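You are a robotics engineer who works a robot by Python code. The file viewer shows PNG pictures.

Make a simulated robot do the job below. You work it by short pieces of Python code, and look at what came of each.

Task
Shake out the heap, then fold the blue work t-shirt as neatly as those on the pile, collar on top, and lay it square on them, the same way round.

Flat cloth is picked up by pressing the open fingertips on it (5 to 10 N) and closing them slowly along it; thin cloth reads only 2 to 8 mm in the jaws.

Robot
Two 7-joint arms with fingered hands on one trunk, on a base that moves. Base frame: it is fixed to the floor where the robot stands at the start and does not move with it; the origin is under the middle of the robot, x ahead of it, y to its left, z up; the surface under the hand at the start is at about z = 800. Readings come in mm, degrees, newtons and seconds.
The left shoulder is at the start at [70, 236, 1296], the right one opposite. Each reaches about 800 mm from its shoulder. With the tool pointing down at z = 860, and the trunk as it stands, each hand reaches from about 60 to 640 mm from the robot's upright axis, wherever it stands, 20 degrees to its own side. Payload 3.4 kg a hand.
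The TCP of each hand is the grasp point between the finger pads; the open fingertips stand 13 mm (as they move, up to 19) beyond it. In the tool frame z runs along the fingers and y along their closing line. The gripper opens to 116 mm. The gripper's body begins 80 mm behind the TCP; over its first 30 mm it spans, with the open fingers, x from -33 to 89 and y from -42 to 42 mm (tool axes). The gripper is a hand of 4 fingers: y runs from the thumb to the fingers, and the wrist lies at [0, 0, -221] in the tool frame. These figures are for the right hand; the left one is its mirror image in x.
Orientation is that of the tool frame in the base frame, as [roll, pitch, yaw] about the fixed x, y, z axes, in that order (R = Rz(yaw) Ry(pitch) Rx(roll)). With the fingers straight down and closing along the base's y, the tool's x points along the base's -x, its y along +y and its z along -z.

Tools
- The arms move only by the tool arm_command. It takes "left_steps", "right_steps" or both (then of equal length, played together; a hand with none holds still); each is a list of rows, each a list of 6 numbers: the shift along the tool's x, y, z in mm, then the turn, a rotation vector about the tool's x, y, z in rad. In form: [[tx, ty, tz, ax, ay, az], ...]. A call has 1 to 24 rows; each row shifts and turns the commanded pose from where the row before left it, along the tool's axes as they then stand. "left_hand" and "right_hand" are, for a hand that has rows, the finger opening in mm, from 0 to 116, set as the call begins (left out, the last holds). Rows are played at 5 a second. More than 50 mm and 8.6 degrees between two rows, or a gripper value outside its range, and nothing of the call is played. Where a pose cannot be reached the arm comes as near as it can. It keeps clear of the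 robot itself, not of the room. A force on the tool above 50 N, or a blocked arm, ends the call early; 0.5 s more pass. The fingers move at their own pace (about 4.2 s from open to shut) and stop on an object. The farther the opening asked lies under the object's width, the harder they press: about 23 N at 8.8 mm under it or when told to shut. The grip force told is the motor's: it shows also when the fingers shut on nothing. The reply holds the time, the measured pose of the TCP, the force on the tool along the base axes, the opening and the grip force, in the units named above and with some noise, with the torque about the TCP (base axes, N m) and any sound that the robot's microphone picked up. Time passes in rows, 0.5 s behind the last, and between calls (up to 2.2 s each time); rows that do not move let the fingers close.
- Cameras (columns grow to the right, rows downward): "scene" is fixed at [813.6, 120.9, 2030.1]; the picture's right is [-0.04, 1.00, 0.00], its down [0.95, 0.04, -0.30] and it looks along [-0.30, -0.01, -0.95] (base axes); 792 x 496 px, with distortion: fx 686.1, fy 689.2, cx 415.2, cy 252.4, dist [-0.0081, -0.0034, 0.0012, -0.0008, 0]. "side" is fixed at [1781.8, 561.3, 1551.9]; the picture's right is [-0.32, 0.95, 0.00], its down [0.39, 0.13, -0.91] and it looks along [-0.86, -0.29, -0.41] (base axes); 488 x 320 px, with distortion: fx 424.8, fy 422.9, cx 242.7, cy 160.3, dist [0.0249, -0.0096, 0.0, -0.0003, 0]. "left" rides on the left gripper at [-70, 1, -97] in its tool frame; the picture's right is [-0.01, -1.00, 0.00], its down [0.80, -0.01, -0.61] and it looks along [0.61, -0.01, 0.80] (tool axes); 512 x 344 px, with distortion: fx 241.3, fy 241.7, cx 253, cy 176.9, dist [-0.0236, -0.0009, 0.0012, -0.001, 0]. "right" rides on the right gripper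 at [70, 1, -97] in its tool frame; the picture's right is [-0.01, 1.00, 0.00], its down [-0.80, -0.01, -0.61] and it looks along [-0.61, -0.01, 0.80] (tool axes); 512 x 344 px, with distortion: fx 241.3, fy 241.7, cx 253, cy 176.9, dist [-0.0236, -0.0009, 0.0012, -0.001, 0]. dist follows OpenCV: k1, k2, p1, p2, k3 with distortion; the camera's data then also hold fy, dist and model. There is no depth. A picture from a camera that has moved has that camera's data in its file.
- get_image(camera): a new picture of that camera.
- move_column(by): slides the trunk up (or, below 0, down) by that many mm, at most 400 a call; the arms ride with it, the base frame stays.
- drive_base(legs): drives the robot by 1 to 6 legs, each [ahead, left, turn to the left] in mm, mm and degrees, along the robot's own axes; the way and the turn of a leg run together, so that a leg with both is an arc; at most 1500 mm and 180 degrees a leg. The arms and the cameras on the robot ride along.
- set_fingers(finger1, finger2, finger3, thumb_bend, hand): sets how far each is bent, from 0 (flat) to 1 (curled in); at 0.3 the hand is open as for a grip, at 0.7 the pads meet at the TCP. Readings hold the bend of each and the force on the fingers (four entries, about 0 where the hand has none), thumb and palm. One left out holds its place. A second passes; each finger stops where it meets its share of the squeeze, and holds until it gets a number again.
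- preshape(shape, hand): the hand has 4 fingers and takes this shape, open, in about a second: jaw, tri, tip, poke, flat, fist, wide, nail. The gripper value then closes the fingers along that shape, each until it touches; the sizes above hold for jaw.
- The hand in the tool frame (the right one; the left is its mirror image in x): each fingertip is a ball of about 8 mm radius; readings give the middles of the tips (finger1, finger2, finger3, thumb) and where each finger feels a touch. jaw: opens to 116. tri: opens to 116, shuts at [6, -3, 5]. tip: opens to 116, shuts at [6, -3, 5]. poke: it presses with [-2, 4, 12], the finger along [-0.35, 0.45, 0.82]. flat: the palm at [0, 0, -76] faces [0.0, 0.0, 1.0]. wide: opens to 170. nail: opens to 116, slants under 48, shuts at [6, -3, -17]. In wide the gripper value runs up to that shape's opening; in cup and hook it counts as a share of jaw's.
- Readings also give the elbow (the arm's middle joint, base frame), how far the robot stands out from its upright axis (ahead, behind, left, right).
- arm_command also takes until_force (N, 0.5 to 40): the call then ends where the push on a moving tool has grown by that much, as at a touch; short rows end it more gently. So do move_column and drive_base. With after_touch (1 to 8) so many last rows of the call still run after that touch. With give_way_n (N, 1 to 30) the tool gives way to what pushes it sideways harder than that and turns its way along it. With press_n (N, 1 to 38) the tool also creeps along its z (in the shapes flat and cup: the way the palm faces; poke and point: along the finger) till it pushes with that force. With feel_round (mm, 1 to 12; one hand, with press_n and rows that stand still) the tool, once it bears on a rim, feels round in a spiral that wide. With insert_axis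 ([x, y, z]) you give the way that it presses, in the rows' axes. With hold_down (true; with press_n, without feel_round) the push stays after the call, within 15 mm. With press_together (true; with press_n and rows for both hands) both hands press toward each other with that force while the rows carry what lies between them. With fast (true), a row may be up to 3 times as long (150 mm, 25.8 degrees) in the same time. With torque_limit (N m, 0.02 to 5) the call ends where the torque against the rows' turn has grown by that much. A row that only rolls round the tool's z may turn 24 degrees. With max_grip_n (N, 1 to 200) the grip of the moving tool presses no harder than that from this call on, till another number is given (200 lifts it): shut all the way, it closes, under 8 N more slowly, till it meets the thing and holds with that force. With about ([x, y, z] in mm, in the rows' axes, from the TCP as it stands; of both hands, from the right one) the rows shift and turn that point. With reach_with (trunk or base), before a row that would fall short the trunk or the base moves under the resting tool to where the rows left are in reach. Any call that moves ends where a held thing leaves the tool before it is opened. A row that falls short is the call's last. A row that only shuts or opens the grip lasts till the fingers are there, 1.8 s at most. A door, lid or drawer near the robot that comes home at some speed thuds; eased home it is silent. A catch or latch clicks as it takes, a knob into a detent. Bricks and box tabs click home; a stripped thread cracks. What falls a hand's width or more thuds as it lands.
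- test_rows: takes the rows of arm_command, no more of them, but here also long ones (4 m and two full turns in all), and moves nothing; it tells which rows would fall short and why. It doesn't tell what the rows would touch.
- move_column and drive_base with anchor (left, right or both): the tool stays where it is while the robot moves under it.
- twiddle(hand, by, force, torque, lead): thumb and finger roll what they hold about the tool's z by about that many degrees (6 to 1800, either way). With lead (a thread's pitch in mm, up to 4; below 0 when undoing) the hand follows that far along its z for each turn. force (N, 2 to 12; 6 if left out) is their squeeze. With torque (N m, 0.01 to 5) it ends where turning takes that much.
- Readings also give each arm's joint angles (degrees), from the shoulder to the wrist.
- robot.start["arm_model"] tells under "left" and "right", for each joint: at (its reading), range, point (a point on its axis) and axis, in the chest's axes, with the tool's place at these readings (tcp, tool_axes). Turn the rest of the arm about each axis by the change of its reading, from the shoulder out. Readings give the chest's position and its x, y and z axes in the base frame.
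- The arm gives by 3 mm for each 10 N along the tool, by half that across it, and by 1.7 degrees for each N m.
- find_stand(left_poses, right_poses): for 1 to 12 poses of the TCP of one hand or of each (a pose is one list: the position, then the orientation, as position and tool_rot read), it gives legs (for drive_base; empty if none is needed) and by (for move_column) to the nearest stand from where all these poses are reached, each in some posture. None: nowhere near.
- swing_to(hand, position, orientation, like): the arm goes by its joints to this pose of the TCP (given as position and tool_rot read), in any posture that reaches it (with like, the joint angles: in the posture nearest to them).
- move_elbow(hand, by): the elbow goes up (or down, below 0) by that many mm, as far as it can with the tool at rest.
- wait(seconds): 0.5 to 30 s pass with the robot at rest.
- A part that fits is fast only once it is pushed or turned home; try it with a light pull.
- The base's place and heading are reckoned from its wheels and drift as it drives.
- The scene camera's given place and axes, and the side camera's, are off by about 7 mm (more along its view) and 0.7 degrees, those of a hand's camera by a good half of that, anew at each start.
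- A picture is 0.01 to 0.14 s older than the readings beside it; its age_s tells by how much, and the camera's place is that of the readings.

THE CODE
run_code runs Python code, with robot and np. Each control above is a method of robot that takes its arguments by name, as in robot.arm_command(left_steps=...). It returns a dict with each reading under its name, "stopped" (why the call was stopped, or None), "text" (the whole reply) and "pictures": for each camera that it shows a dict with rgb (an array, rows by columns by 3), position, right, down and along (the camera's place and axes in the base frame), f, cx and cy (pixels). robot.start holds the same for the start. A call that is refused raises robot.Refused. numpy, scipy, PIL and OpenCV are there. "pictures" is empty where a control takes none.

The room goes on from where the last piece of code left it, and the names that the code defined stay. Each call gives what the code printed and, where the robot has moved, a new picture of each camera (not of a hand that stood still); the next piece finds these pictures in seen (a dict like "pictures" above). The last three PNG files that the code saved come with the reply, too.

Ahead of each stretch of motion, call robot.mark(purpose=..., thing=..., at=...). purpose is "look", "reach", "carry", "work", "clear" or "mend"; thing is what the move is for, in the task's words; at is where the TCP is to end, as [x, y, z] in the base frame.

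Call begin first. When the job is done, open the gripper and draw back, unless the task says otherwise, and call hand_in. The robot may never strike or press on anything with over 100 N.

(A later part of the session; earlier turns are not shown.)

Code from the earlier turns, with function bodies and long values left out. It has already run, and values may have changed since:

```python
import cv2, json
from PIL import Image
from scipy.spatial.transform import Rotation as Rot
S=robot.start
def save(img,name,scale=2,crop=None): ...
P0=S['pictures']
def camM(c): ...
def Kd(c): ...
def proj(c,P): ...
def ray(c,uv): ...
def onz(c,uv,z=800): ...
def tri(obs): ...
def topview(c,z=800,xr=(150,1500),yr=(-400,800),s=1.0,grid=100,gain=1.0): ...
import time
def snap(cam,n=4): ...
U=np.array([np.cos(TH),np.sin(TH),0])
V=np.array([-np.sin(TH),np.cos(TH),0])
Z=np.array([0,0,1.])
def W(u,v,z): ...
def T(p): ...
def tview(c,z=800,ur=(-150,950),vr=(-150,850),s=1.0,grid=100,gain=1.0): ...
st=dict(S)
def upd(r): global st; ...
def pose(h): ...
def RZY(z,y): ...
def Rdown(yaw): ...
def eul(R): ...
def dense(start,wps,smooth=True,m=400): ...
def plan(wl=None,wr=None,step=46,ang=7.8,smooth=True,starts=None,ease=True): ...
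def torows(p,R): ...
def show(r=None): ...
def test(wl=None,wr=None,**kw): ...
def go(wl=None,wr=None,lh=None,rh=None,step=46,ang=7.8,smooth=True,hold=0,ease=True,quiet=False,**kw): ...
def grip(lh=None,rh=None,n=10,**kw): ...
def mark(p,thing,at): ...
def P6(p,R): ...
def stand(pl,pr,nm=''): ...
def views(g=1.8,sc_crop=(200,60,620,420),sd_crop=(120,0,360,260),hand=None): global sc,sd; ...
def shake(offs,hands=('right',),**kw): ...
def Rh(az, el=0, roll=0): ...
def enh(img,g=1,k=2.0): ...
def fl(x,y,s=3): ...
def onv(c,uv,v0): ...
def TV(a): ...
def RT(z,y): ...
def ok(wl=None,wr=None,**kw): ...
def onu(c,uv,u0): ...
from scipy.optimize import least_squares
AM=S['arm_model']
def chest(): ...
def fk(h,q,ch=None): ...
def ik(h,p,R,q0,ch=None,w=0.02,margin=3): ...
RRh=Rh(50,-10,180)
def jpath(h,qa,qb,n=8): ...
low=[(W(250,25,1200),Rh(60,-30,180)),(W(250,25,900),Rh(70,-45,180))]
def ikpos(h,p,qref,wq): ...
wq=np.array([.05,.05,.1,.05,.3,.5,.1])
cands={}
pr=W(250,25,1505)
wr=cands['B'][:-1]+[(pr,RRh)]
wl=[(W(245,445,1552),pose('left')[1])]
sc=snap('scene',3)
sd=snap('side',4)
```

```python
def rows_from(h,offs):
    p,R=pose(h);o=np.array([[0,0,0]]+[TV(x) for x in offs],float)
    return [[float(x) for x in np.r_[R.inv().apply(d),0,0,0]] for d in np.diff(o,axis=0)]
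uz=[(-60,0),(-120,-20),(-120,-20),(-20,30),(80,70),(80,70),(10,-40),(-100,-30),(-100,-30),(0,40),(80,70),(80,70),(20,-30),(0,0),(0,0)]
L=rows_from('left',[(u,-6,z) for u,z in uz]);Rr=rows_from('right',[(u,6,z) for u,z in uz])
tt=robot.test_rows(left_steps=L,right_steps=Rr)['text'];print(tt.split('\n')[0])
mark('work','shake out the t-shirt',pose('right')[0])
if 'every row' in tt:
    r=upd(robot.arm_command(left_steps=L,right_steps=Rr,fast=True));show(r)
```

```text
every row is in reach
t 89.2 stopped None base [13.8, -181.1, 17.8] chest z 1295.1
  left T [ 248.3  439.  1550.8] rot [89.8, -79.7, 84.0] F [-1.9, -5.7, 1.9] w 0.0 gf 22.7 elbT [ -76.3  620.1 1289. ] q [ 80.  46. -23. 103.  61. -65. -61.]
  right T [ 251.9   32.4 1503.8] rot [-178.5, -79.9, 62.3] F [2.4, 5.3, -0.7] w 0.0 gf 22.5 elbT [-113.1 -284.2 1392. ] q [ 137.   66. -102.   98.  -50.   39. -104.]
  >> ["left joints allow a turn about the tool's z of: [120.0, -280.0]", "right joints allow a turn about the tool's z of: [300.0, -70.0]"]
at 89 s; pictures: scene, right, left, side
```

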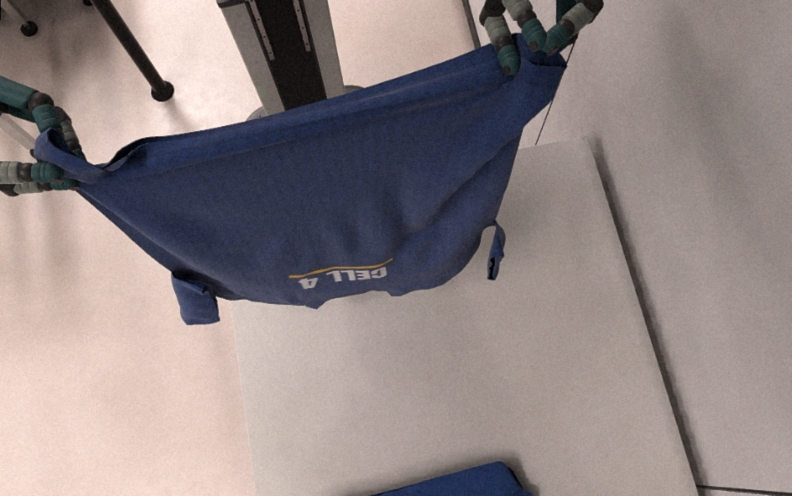

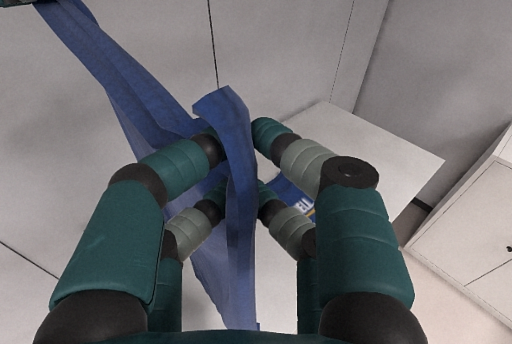

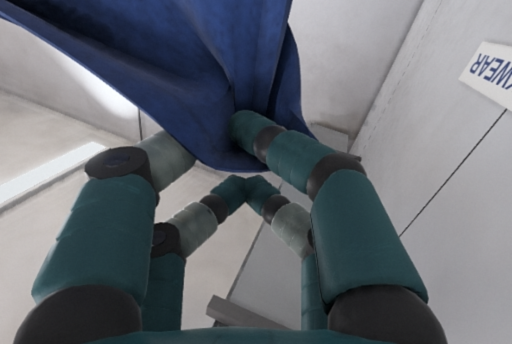

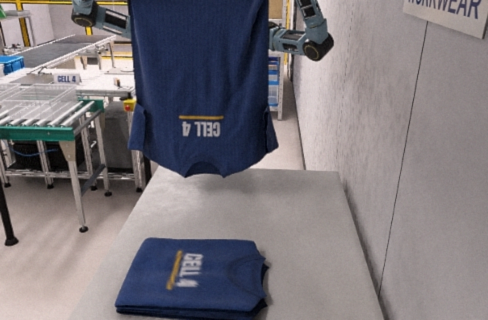

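```python
sc=snap('scene',4);sd=snap('side',3);sc=snap('scene',2)
save(enh(sd['rgb'],1,2.5),'a.png',7,(115,70,295,190))
save(enh(sc['rgb'],1,2.5),'b.png',4,(150,190,540,350))
```

```text
at 95 s; pictures: a.png, b.png
```

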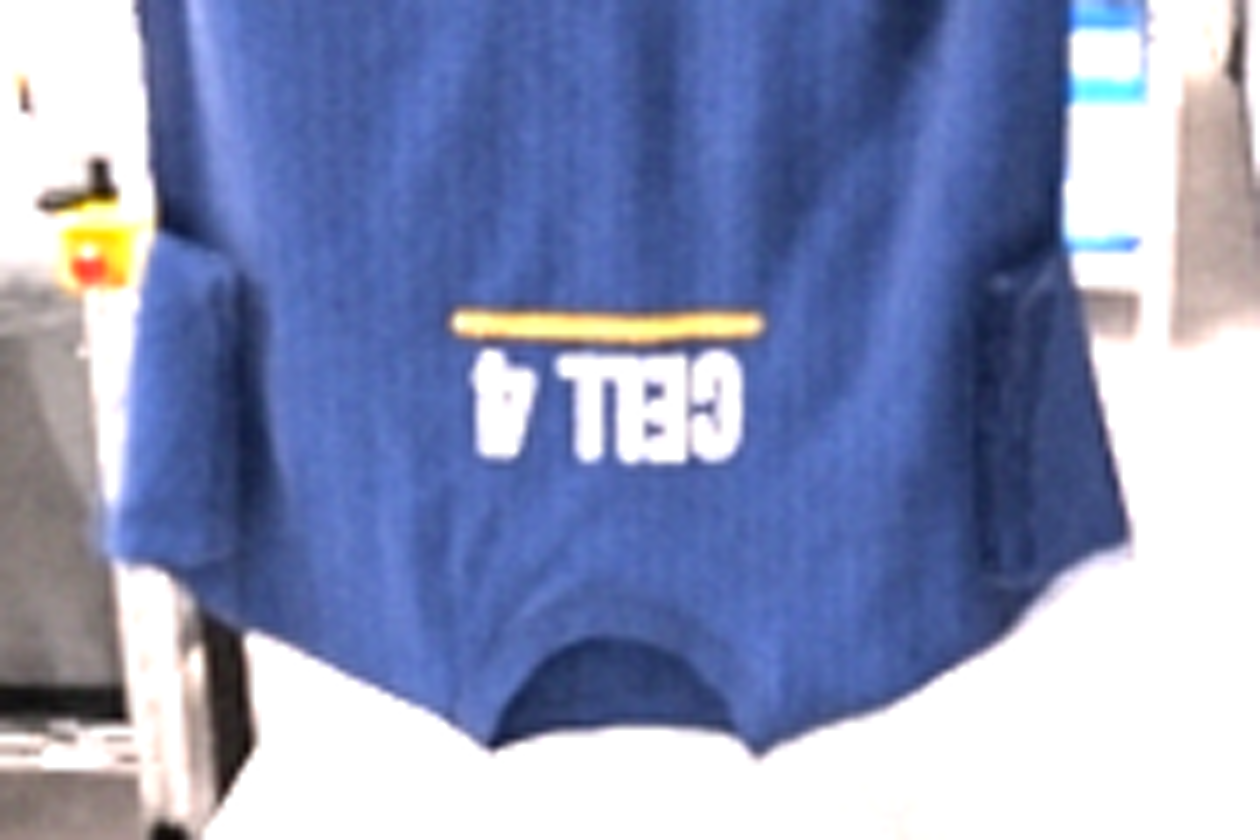

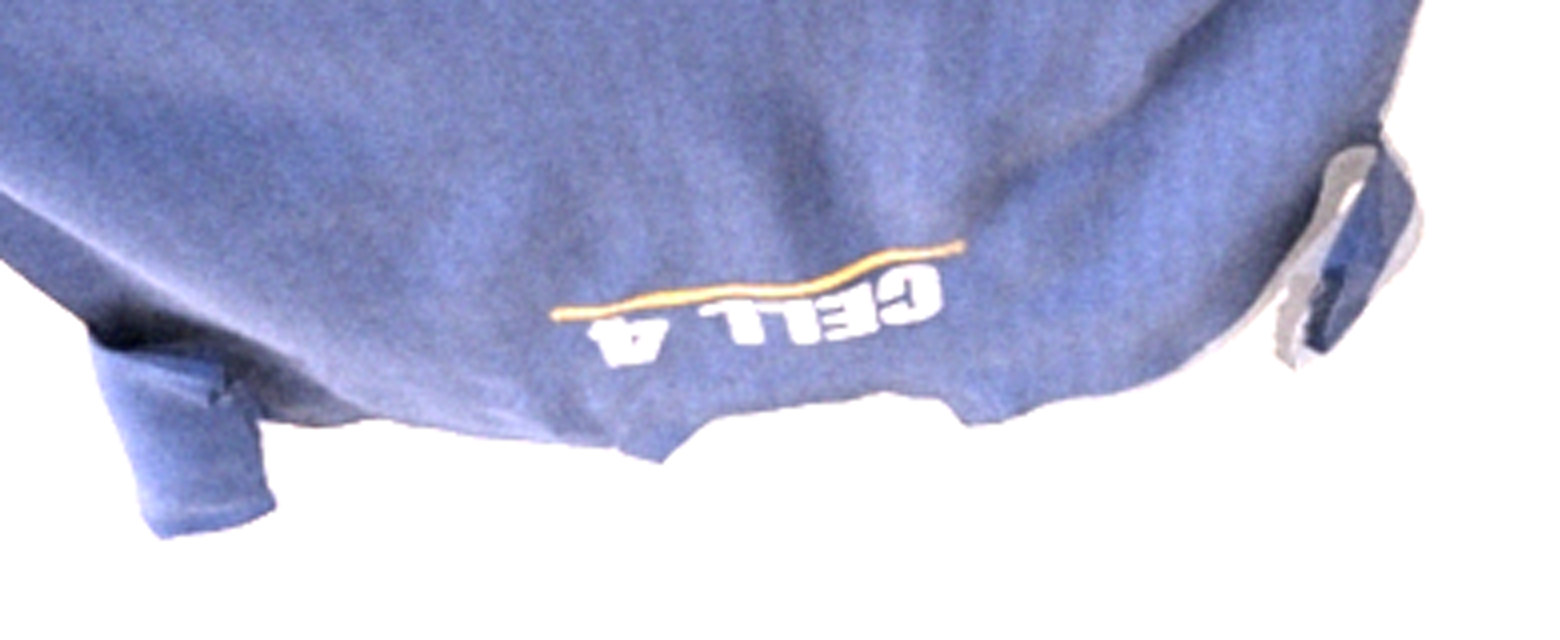

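```python
for (ul,ur,v) in ((0,400,350),(0,400,450),(-100,300,400),(-100,300,480),(50,500,520),(-150,250,300),(0,450,540)):
    stand([P6(W(ul,v,815),Rdown(104))],[P6(W(ur,v,815),Rdown(104))],'%d %d v%d'%(ul,ur,v))
print(st['stands out'])
```

```text
0 400 v350 [[675.0, -225.0, 0.0], [0.0, 0.0, 90.0]] 0.0 -> T [376.4   1.3] heading rel u 94
0 400 v450 [[675.0, -225.0, 0.0], [0.0, 0.0, 90.0]] -100.0 -> T [376.4   1.3] heading rel u 94
-100 300 v400 [[0.0, 0.0, 60.0]] -200.0 -> T [-312.6  178.6] heading rel u 64
-100 300 v480 [[0.0, 150.0, 0.0], [0.0, 0.0, 60.0]] -100.0 -> T [-323.1  328.3] heading rel u 64
50 500 v520 [[675.0, -225.0, 0.0], [0.0, 0.0, 90.0]] -200.0 -> T [376.4   1.3] heading rel u 94
-150 250 v300 [[0.0, 0.0, 30.0]] -200.0 -> T [-312.6  178.6] heading rel u 34
0 450 v540 [[675.0, -225.0, 0.0], [0.0, 0.0, 90.0]] -200.0 -> T [376.4   1.3] heading rel u 94
[600.0, 260.0, 500.0, 540.0]
at 98 s; pictures: scene, side
```

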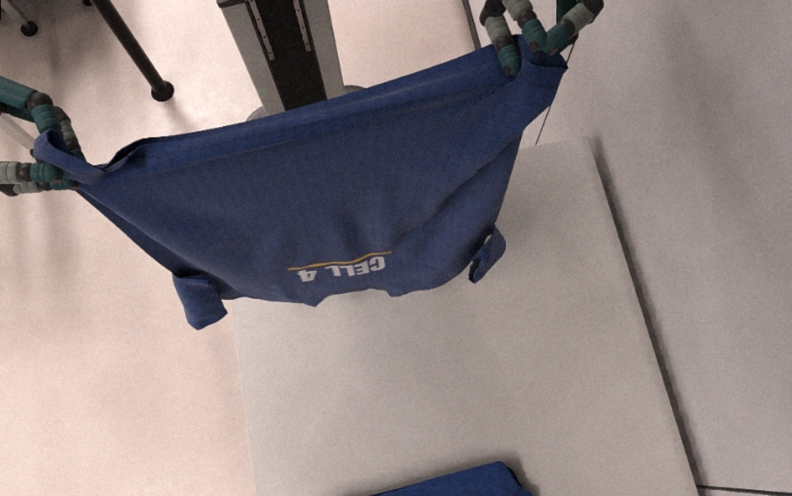

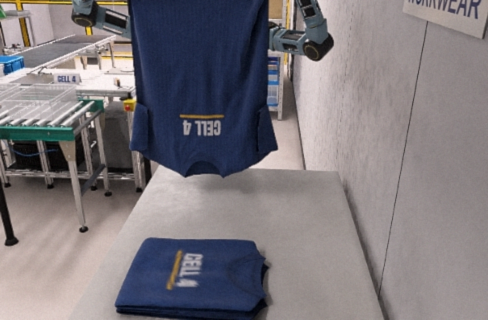

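```python
def baseT():
    x,y,h=st['robot x, y, heading'];t=T([x,y,0]);return np.array([t[0],t[1],h-13.8])
def legs_to(pts):
    c=baseT();L=[]
    for p in pts:
        p=np.array(p,float);th=np.radians(p[2]-c[2]);a=np.radians(c[2])+th/2;d=p[:2]-c[:2]
        k=1 if abs(th)<1e-6 else (th/2)/np.sin(th/2)
        L.append([float(k*(d[0]*np.cos(a)+d[1]*np.sin(a))),float(k*(-d[0]*np.sin(a)+d[1]*np.cos(a))),float(np.degrees(th))]);c=p
    return L
L=legs_to([(-260,-290,45),(385,-420,90)]);print(baseT(),L)
mark('carry','the blue work t-shirt',W(570,145,1504))
t=time.time()
r=upd(robot.drive_base(legs=L));show(r);print(baseT(),time.time()-t)
```

```text
[-312.6  178.6    4. ] [[-149.62965038356907, -457.9590313059943, 41.0], [130.04317932976952, -662.5492252055295, 45.0]]
t 104.9 stopped None base [836.0, -611.9, 102.6] chest z 1295.1
  left T [ 171.9  145.9 1552.1] rot [89.4, -79.9, 169.4] F [5.6, -1.9, 2.2] w 0.0 gf 22.9 elbT [ -39.1 -159.3 1289. ] q [ 81.  46. -24. 104.  61. -65. -61.]
  right T [ 577.9  114.2 1504.6] rot [-178.4, -80.0, 147.1] F [-5.1, 2.7, -0.8] w 0.0 gf 23.0 elbT [ 859.2 -274.9 1392. ] q [ 137.   66. -102.   98.  -50.   39. -104.]
[ 383.1 -435.9   88.8] 117.08229637145996
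at 105 s; pictures: scene, right, left, side
```

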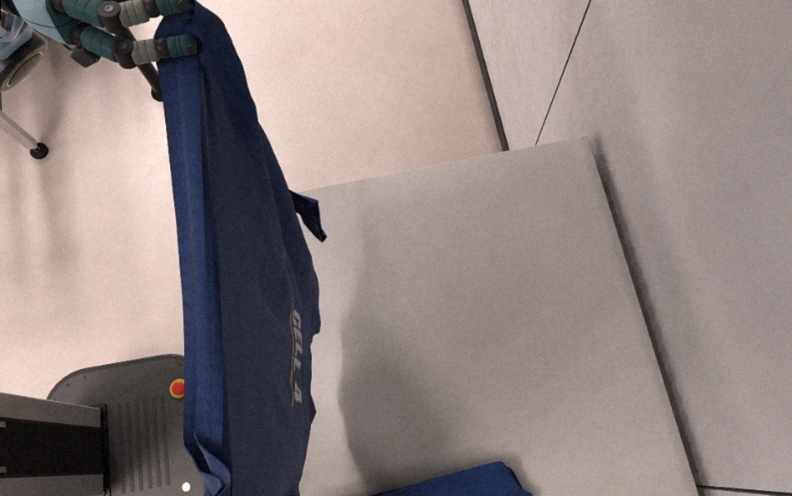

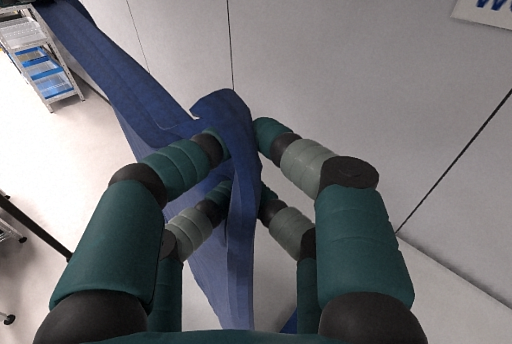

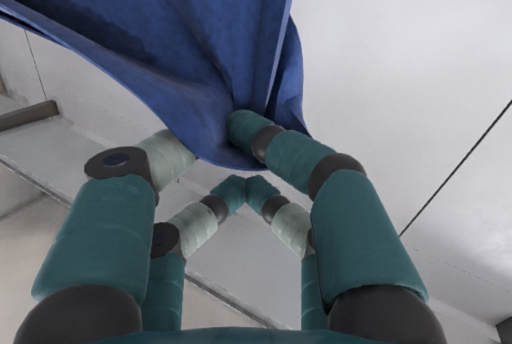

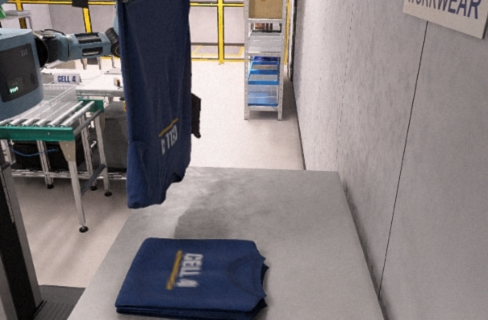

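```python
seq=[(-70,-80),(-170,-160),(-60,-165),(60,-165),(-50,-70),(-160,30),(-190,60),(-90,-20),(20,-110),(60,-165),(-60,-165),(-180,-165),(-70,-70),(40,30),(65,60),(0,0),(-55,-70),(-80,-110)]
L=rows_from('left',[(u,v-(16 if i else 8),20) for i,(u,v) in enumerate(seq)]);Rr=rows_from('right',[(u,v+(16 if i else 8),20) for i,(u,v) in enumerate(seq)])
print(max(np.linalg.norm(x[:3]) for x in L+Rr))
tt=robot.test_rows(left_steps=L,right_steps=Rr)['text'];print(tt.split('\n')[:2])
mark('work','shake out the t-shirt',W(498,20,1525))
if 'every row' in tt:
    r=upd(robot.arm_command(left_steps=L,right_steps=Rr,fast=True));show(r)
```

```text
148.66068747318508
['every row is in reach', 'left fingertips at the last pose, as now bent (base frame): [[461.0, -234.0, 1556.0], [446.0, -234.0, 1592.0], [436.0, -232.0, 1590.0], [448.0, -237.0, 1553.0]]']
t 112.3 stopped None base [836.1, -611.8, 102.6] chest z 1294.4
  left T [  92.5   22.4 1571.6] rot [89.2, -79.9, 169.6] F [4.9, -1.6, 1.8] w 0.0 gf 23.3 elbT [ -95.6 -234.  1286. ] q [ 73.  64.  -2. 114.  82. -74. -62.]
  right T [ 497.9   22.9 1524. ] rot [-178.6, -80.0, 147.2] F [-4.7, 2.4, -0.5] w 0.0 gf 23.1 elbT [ 860.5 -286.5 1400. ] q [141.  66. -92. 116. -70.  41. -71.]
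  >> ["left joints allow a turn about the tool's z of: [110.0, -240.0]", "right joints allow a turn about the tool's z of: [250.0, -100.0]"]
at 112 s; pictures: scene, right, left, side
```

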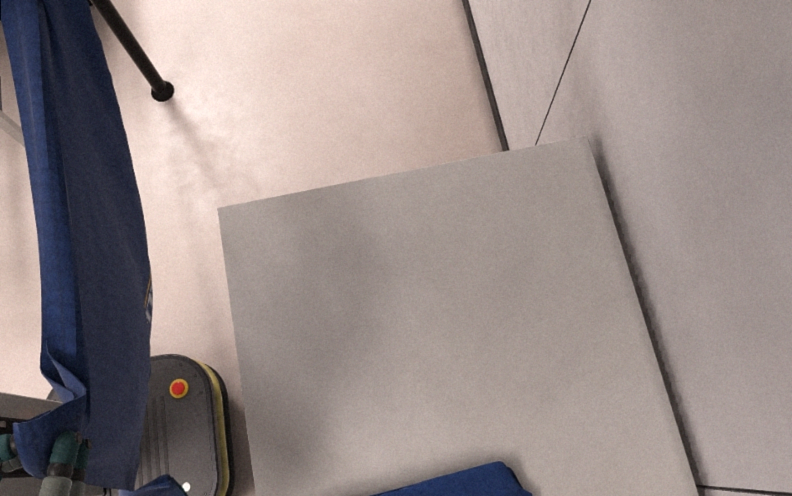

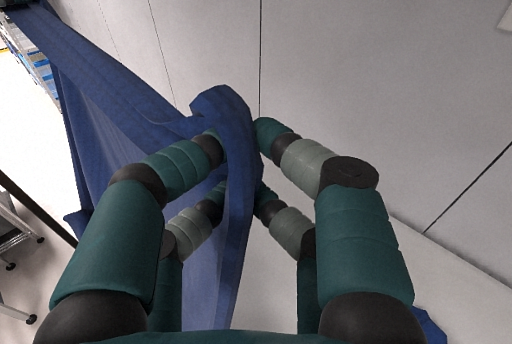

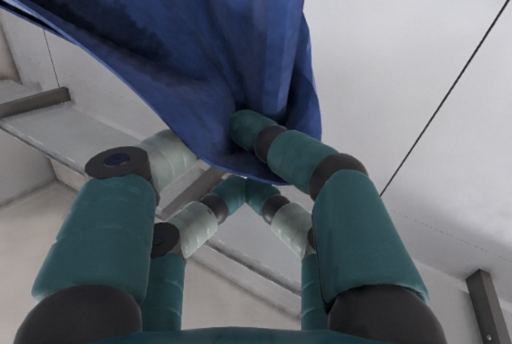

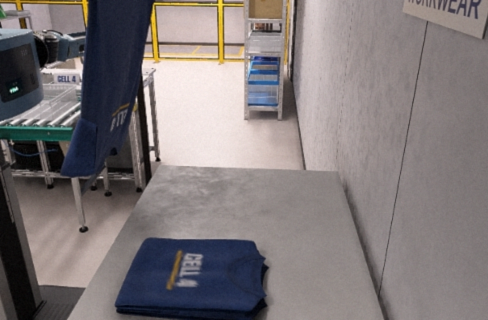

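```python
sd=snap('side',3);sc=snap('scene',2);sd=snap('side',2);rc=snap('right',2)
save(enh(sd['rgb'],1,2.5),'a.png',6,(60,30,200,210))
save(enh(sc['rgb'],1,2.3),'b.png',2.5,(0,0,350,496))
save(enh(rc['rgb'],1,2),'c.png',2.5)
```

```text
at 118 s; pictures: a.png, b.png, c.png
```

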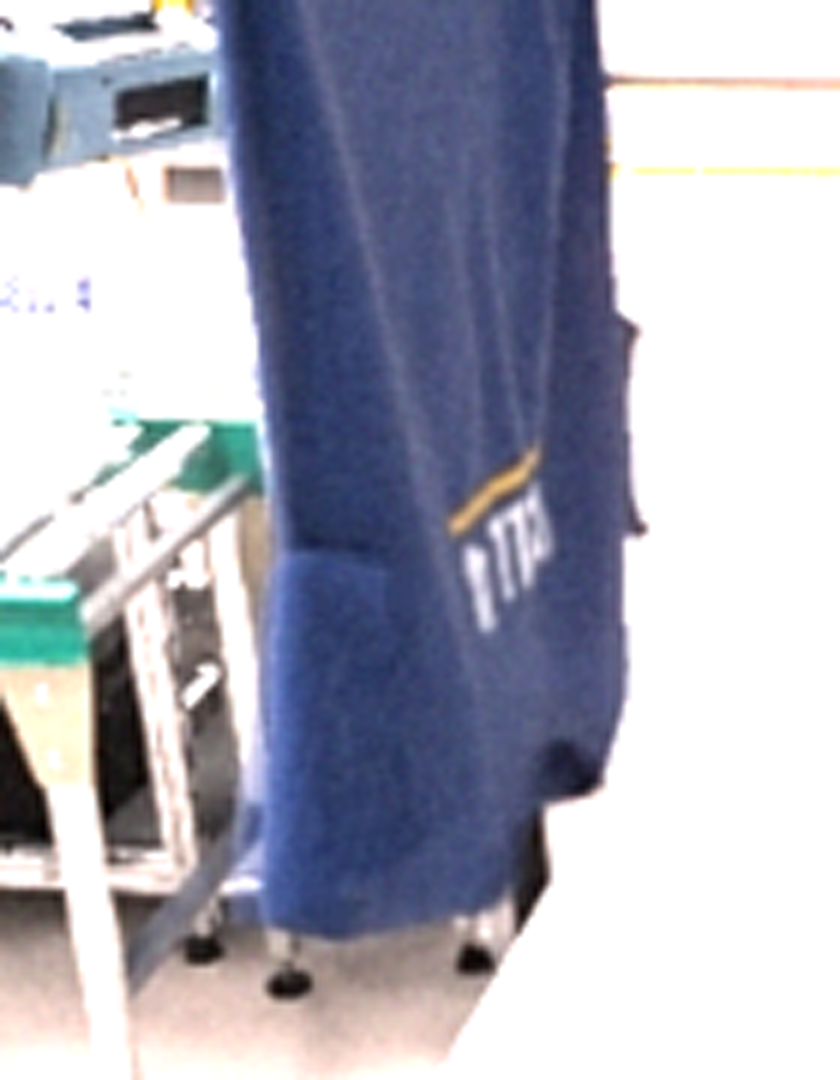

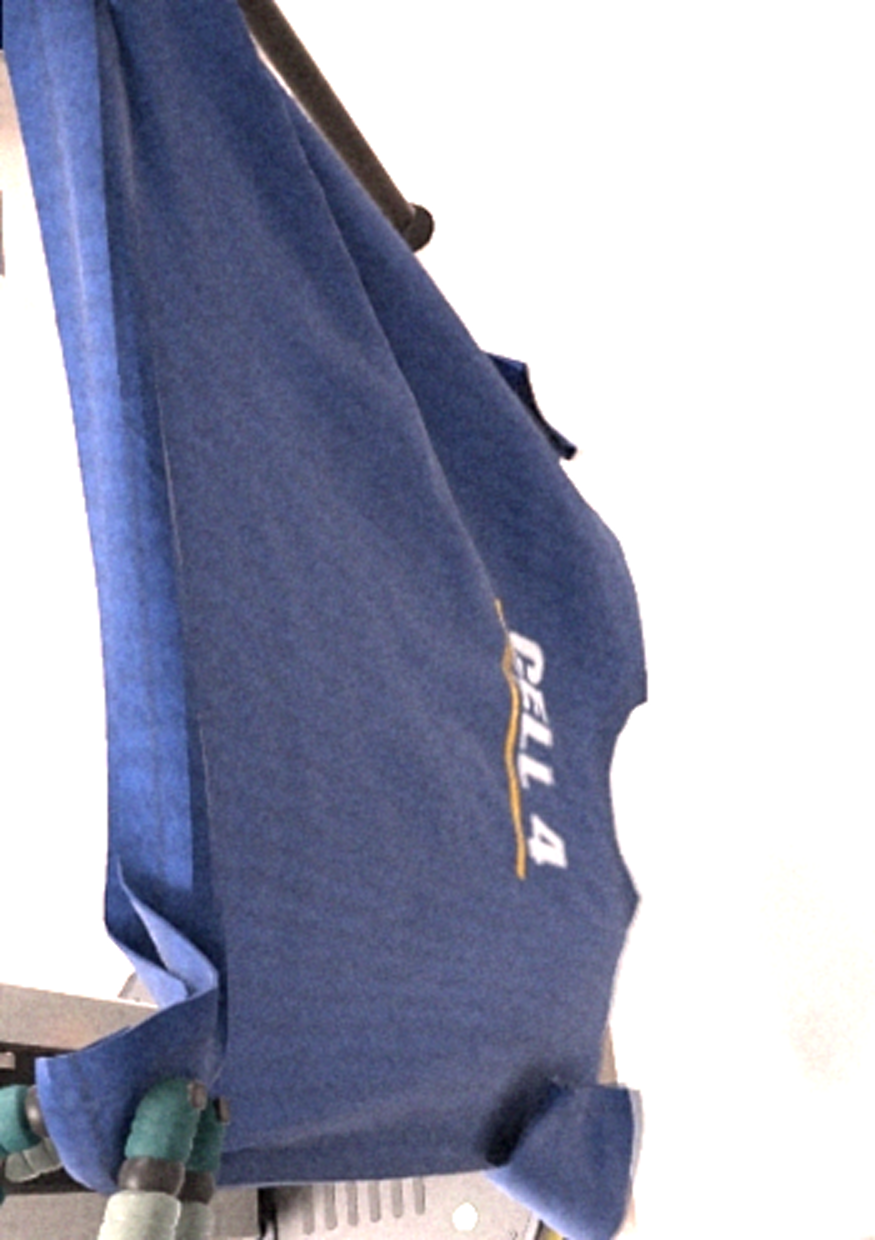

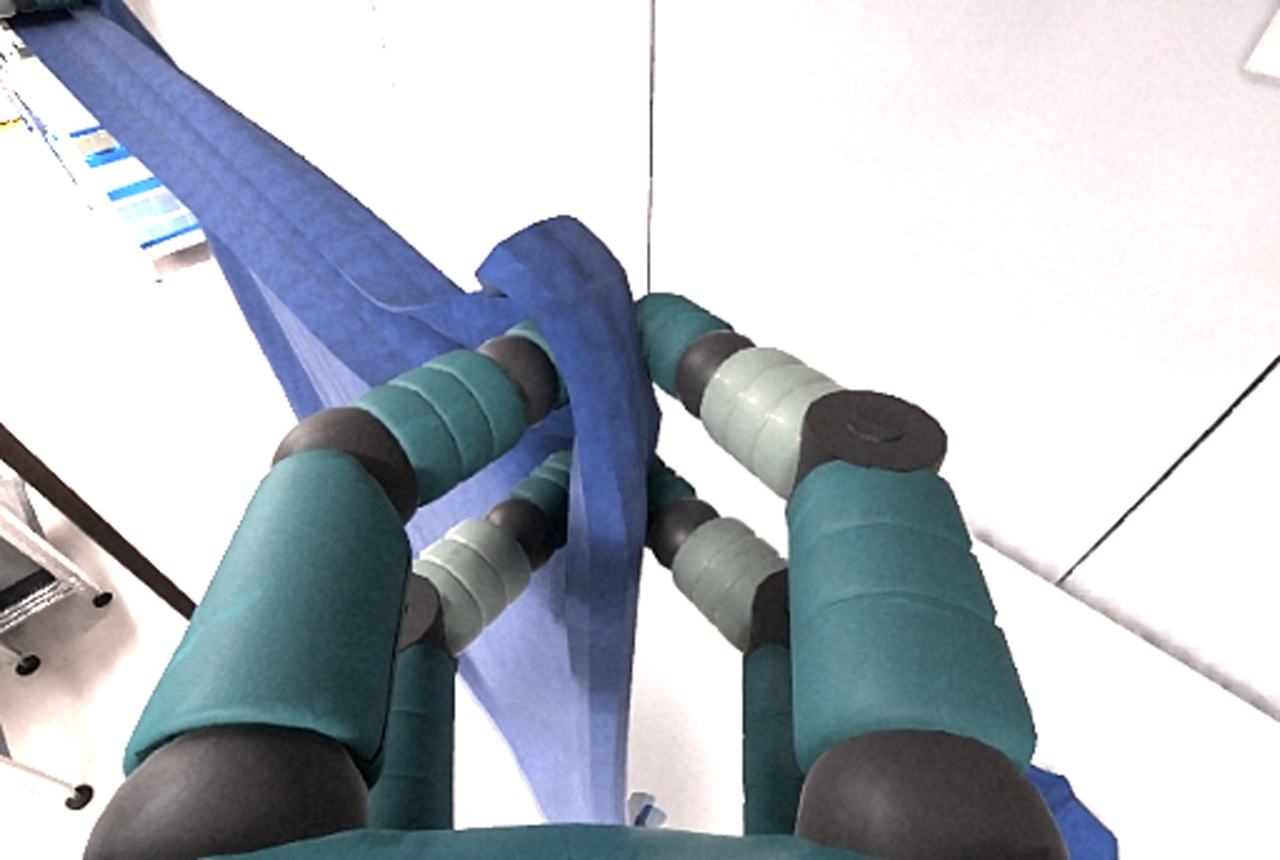

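```python
print('far edge by right cam',T(onz(rc,[[392,216],[445,248],[505,288]])))
print('pile neck by right cam',T(onz(rc,[[446,336],[424,309]],835)))
def tips(h):
    p,R=pose(h);return p+R.apply(np.array(st[h+'_fingertips']))
print(proj(sc,tips('right')))
save(enh(rc['rgb'],1,1.3),'c.png',6,(360,190,512,344))
print('neck',T(tri([(sc,[258,281]),(sd,[160,161])])[0]),tri([(sc,[258,281]),(sd,[160,161])])[1])
def pitch(R,a): return Rot.from_rotvec(-U*np.radians(a))*R   # top goes toward the wall
RL0=pose('left')[1];RR0=pose('right')[1]
for a in (0,20,40): print(a,np.round(pitch(RL0,a).apply([0,0,1])@np.c_[U,V,Z],2)*10,np.round(pitch(RR0,a).apply([0,0,1])@np.c_[U,V,Z],2)*10)
```

```text
far edge by right cam [[567.7 716.6 800. ]
 [765.3 718.5 800. ]
 [955.9 707.5 800. ]]
pile neck by right cam [[844.1 409.9 835. ]
 [774.  437.2 835. ]]
[[ 49.2 484.7]
 [ 62.1 488.6]
 [ 48.2 478.2]
 [ 29.3 475. ]]
neck [192.9  66.3 906.8] [13.690915792291547, 13.690915792291394]
0 [4.2 9.1 0. ] [-6.9  7.  -1.7]
20 [ 4.2  8.5 -3.1] [-6.9  6.  -4. ]
40 [ 4.2  7.  -5.8] [-6.9  4.2 -5.8]
at 118 s; pictures: c.png
```

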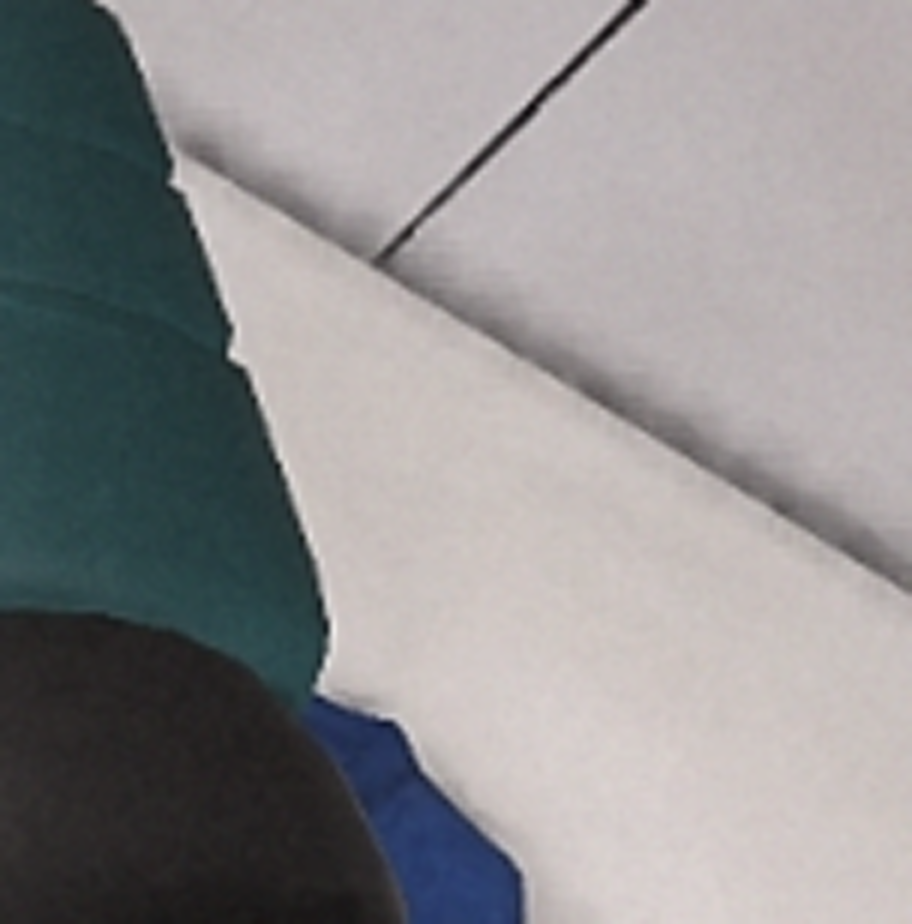

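```python
print('seam scene',onv(sc,[700,487],765),onv(sc,[790,489],765),'side',onv(sd,[380,290],765),onv(sd,[427,22],765))
print('seam right cam',onv(rc,[423,234],740),onv(rc,[467,190],740))
print('edge',T(onz(rc,[[390,217],[423,234.2],[470,263],[511,288.3]])))
def overlay(c,pts,crop,scale,name,k=1.8):
    im=cv2.resize(enh(c['rgb'],1,k)[crop[1]:crop[3],crop[0]:crop[2]],None,fx=scale,fy=scale,interpolation=cv2.INTER_CUBIC)
    for u,v in proj(c,pts): cv2.drawMarker(im,(int((u-crop[0]+.5)*scale),int((v-crop[1]+.5)*scale)),(255,0,0),0,12,1)
    if name: Image.fromarray(im).save(name)
    return im
tp0=np.vstack([np.array(S[h+'_position'])+Rot.from_euler('xyz',S[h+'_tool_rot'],degrees=True).apply(np.array(S[h+'_fingertips'])) for h in('left','right')])
overlay(P0['scene'],tp0,(210,180,610,290),4,'a.png',1.4)
overlay(P0['side'],tp0,(150,90,330,170),8,'b.png',1.4)
overlay(sc,tips('right'),(0,400,160,496),8,'c.png')
```

```text
seam scene [668.5 765.  760.3] [ 663.1  765.  1068. ] side [659.4 765.  766.2] [ 667.   765.  1453.5]
seam right cam [689.7 740.  779.5] [ 690.2  740.  1045.9]
edge [[564.  706.5 800. ]
 [686.7 719.9 800. ]
 [847.4 720.1 800. ]
 [971.  720.3 800. ]]
at 118 s; pictures: a.png, b.png, c.png
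```

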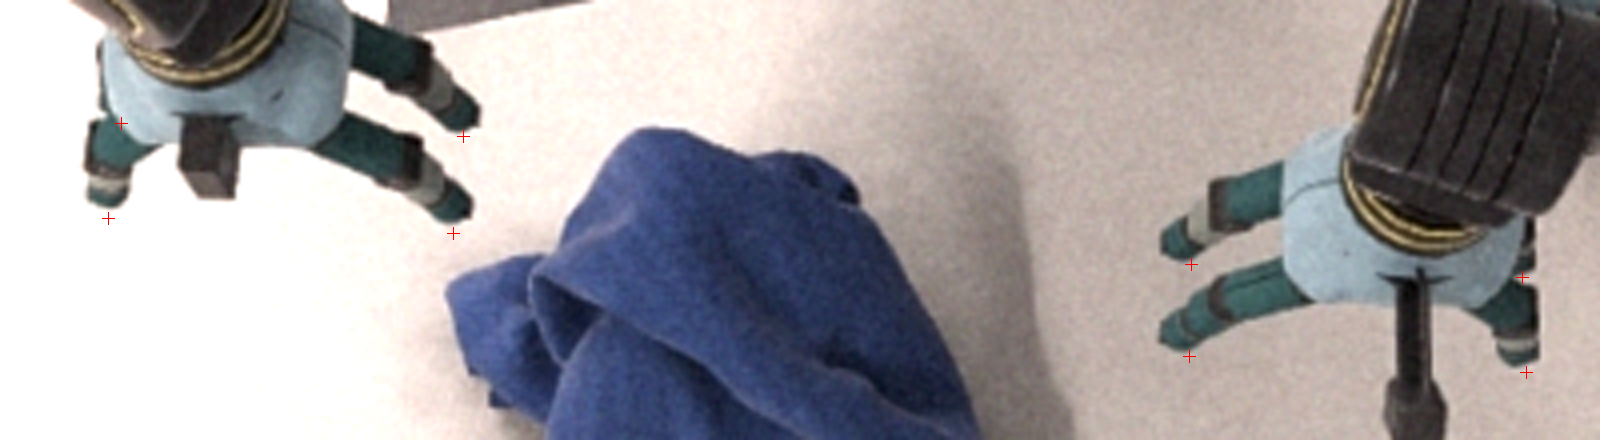

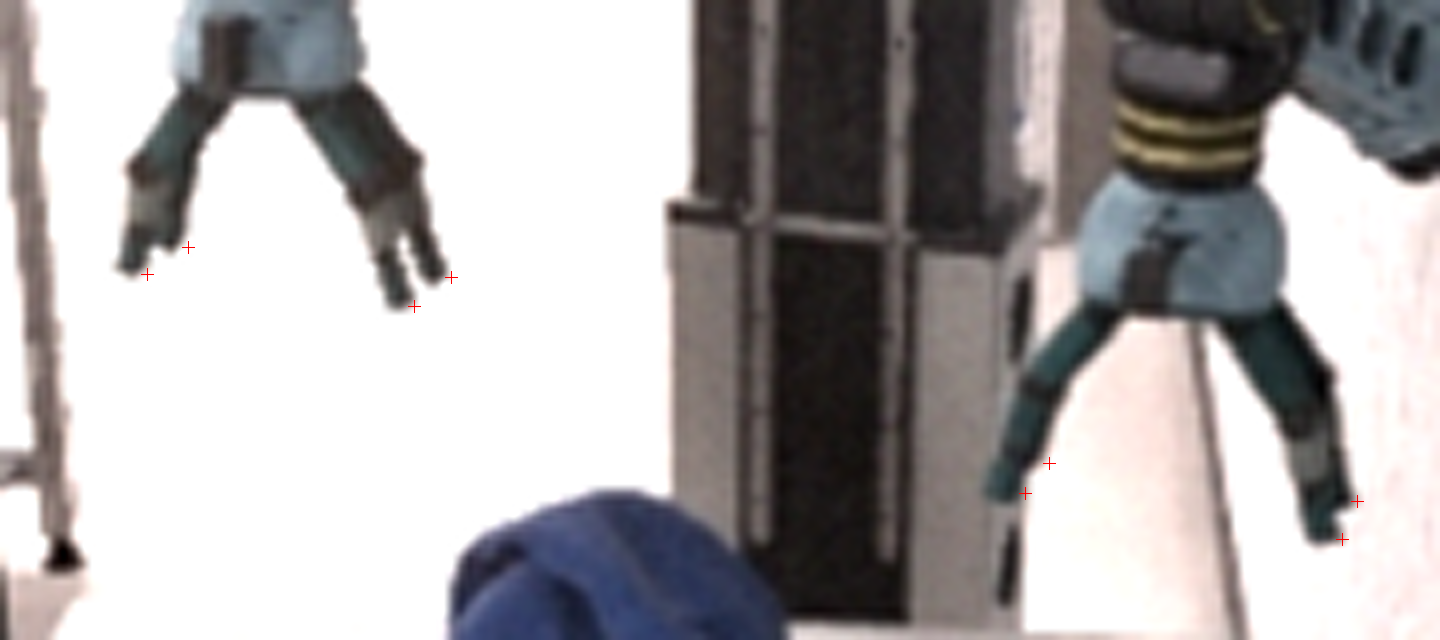

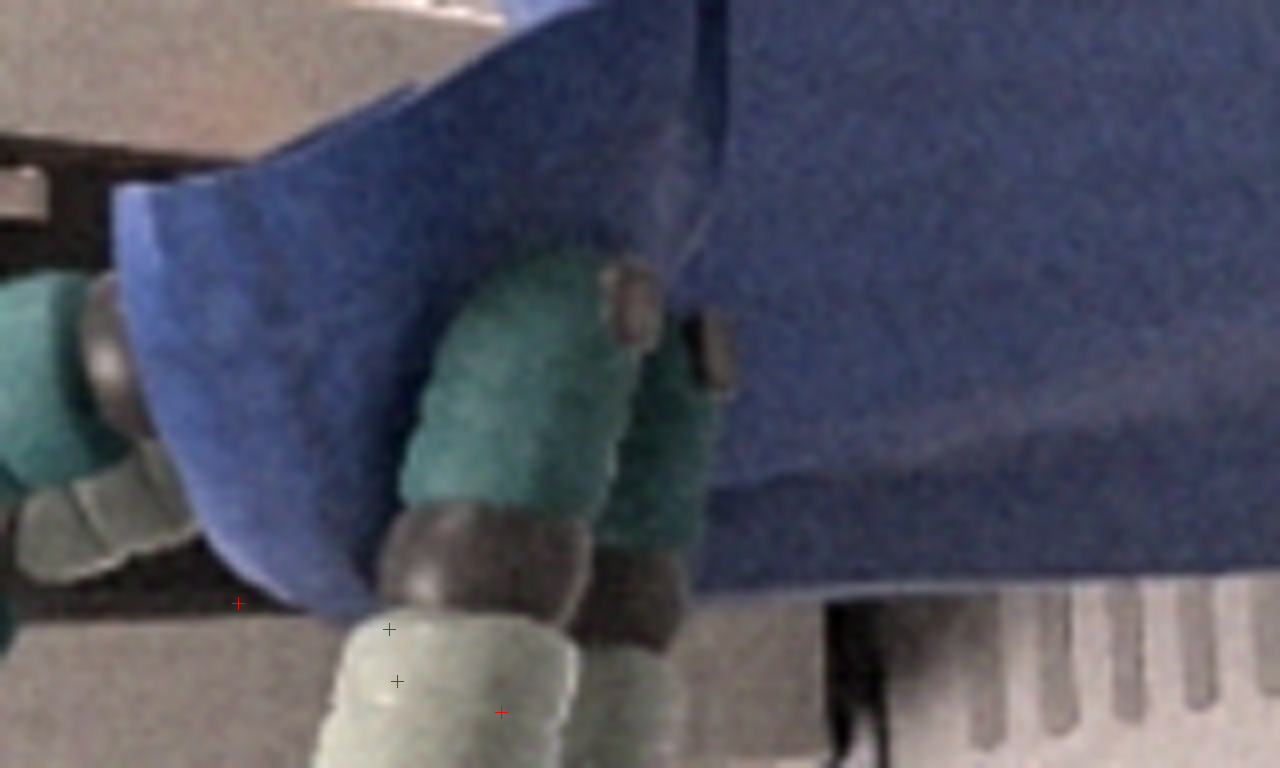

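```python
DR=np.array([-25.,23.,0.])
def Wo(u,v,z): return W(u-DR[0],v-DR[1],z)
def To(p): return T(p)+DR
def fixcam(c):
    c=dict(c);c['position']=c['position']+TV(DR);return c
def show(r=None):
    r=r or st
    print('t',r['time_s'],'stopped',r['stopped'],'base',baseT()+DR,'chest z',r.get('chest position',[0,0,0])[2])
    for h in('left','right'):
        R=Rot.from_euler('xyz',r[h+'_tool_rot'],degrees=True)
        print(' ',h,To(r[h+'_position']),'z',np.round(R.apply([0,0,1])@np.c_[U,V,Z]*100).astype(int),'F',np.array(r[h+'_contact_force'])@np.c_[U,V,Z],'w',r[h+'_grip_width'],'gf',r[h+'_finger_force'],'elb',np.round(To(r[h+'_elbow'])),'q',np.round(r[h+'_joint angles']).astype(int))
    ex=[l for l in r['text'].split('\n') if not any(l.startswith(k) for k in('time_s','left_','right_','trunk travel','robot x','stands out','chest ','left joints','right joints'))]
    if ex: print('  >>',ex)
def yaw(R,a): return Rot.from_rotvec(Z*np.radians(a))*R
mark('work','lay the t-shirt flat',Wo(498,335,1085))
r=upd(robot.move_column(by=-88));show(r)
path=[(245,-10,1425,0,0),(238,-22,1388,0,0),(245,60,1338,4,2),(285,180,1235,10,6),(297,335,1085,18,10)]
wl=[(Wo(c-204,v,z+47-a*0.5),pitch(RL0,a)) for c,v,z,a,y in path]
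wr=[(Wo(c+204,v,z),pitch(yaw(RR0,-y),a)) for c,v,z,a,y in path]
if ok(wl,wr): r=go(wl,wr,step=36)
```

```text
t 120.3 stopped None base [ 358.1 -412.9   88.9] chest z 1207.4
  left [  65.8   42.  1484.5] z [42 91  0] F [ 4.9 -3.2  1.8] w 0.0 gf 23.0 elb [-122. -212. 1199.] q [ 72  64  -1 115  82 -74 -62]
  right [ 471.4   43.2 1437.4] z [-70  70 -18] F [-4.1  3.7 -0.4] w 0.0 gf 23.3 elb [ 835. -264. 1313.] q [142  66 -93 116 -70  41 -71]
rows 14 ['every row is in reach']
t 125.1 stopped None base [ 358.1 -412.9   88.8] chest z 1207.5
  left [  93.8  335.  1121.9] z [ 42  86 -28] F [ 5.1 -2.6  2.2] w 0.0 gf 22.8 elb [  -3. -140. 1065.] q [ 47  30 -12  75  62 -49 -98]
  right [ 500.7  334.2 1084. ] z [-57  71 -41] F [-3.5  3.3 -0.5] w 0.0 gf 22.9 elb [ 738. -111. 1199.] q [  88   36  -93   64  -62   23 -109]
at 125 s; pictures: scene, right, left, side
```

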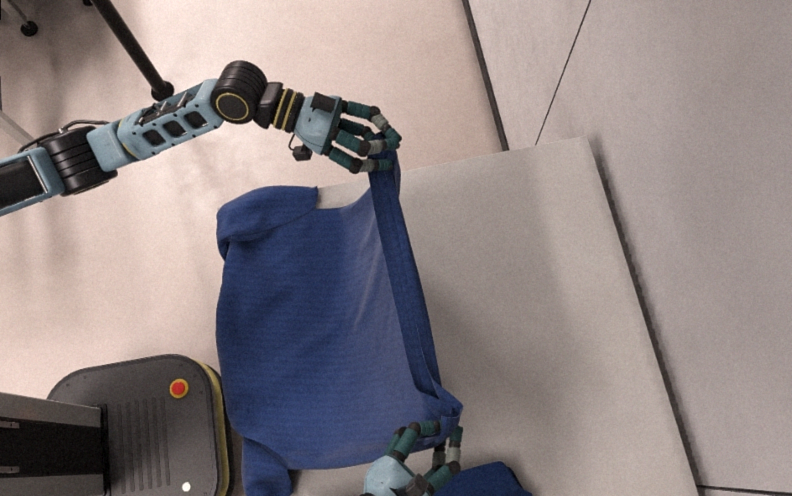

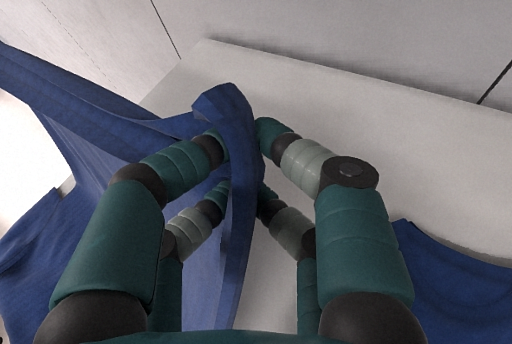

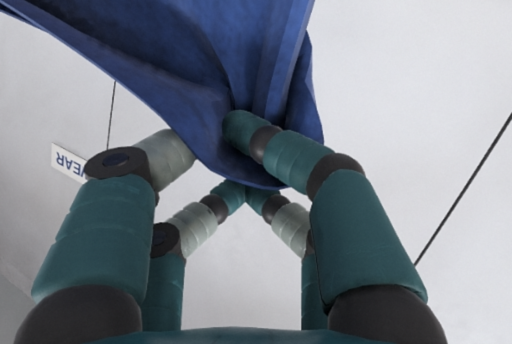

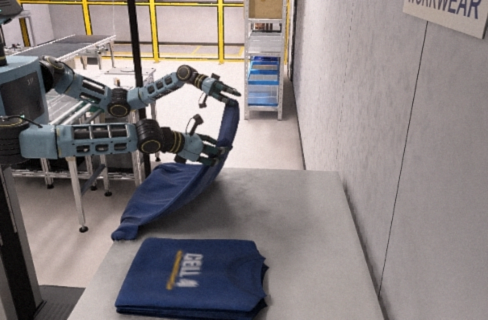

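```python
def top(z=803,ur=(-150,700),vr=(-150,780),s=1.3,g=1.8,n=3,name='b.png',grid=50):
    global sc
    sc=snap('scene',n)
    Image.fromarray(tview(sc,z,ur,vr,s=s,grid=grid,gain=g)).save(name)
top()
sd=snap('side',3);save(enh(sd['rgb'],1,2.2),'a.png',7,(95,130,275,260))
```

```text
at 130 s; pictures: b.png, a.png
```

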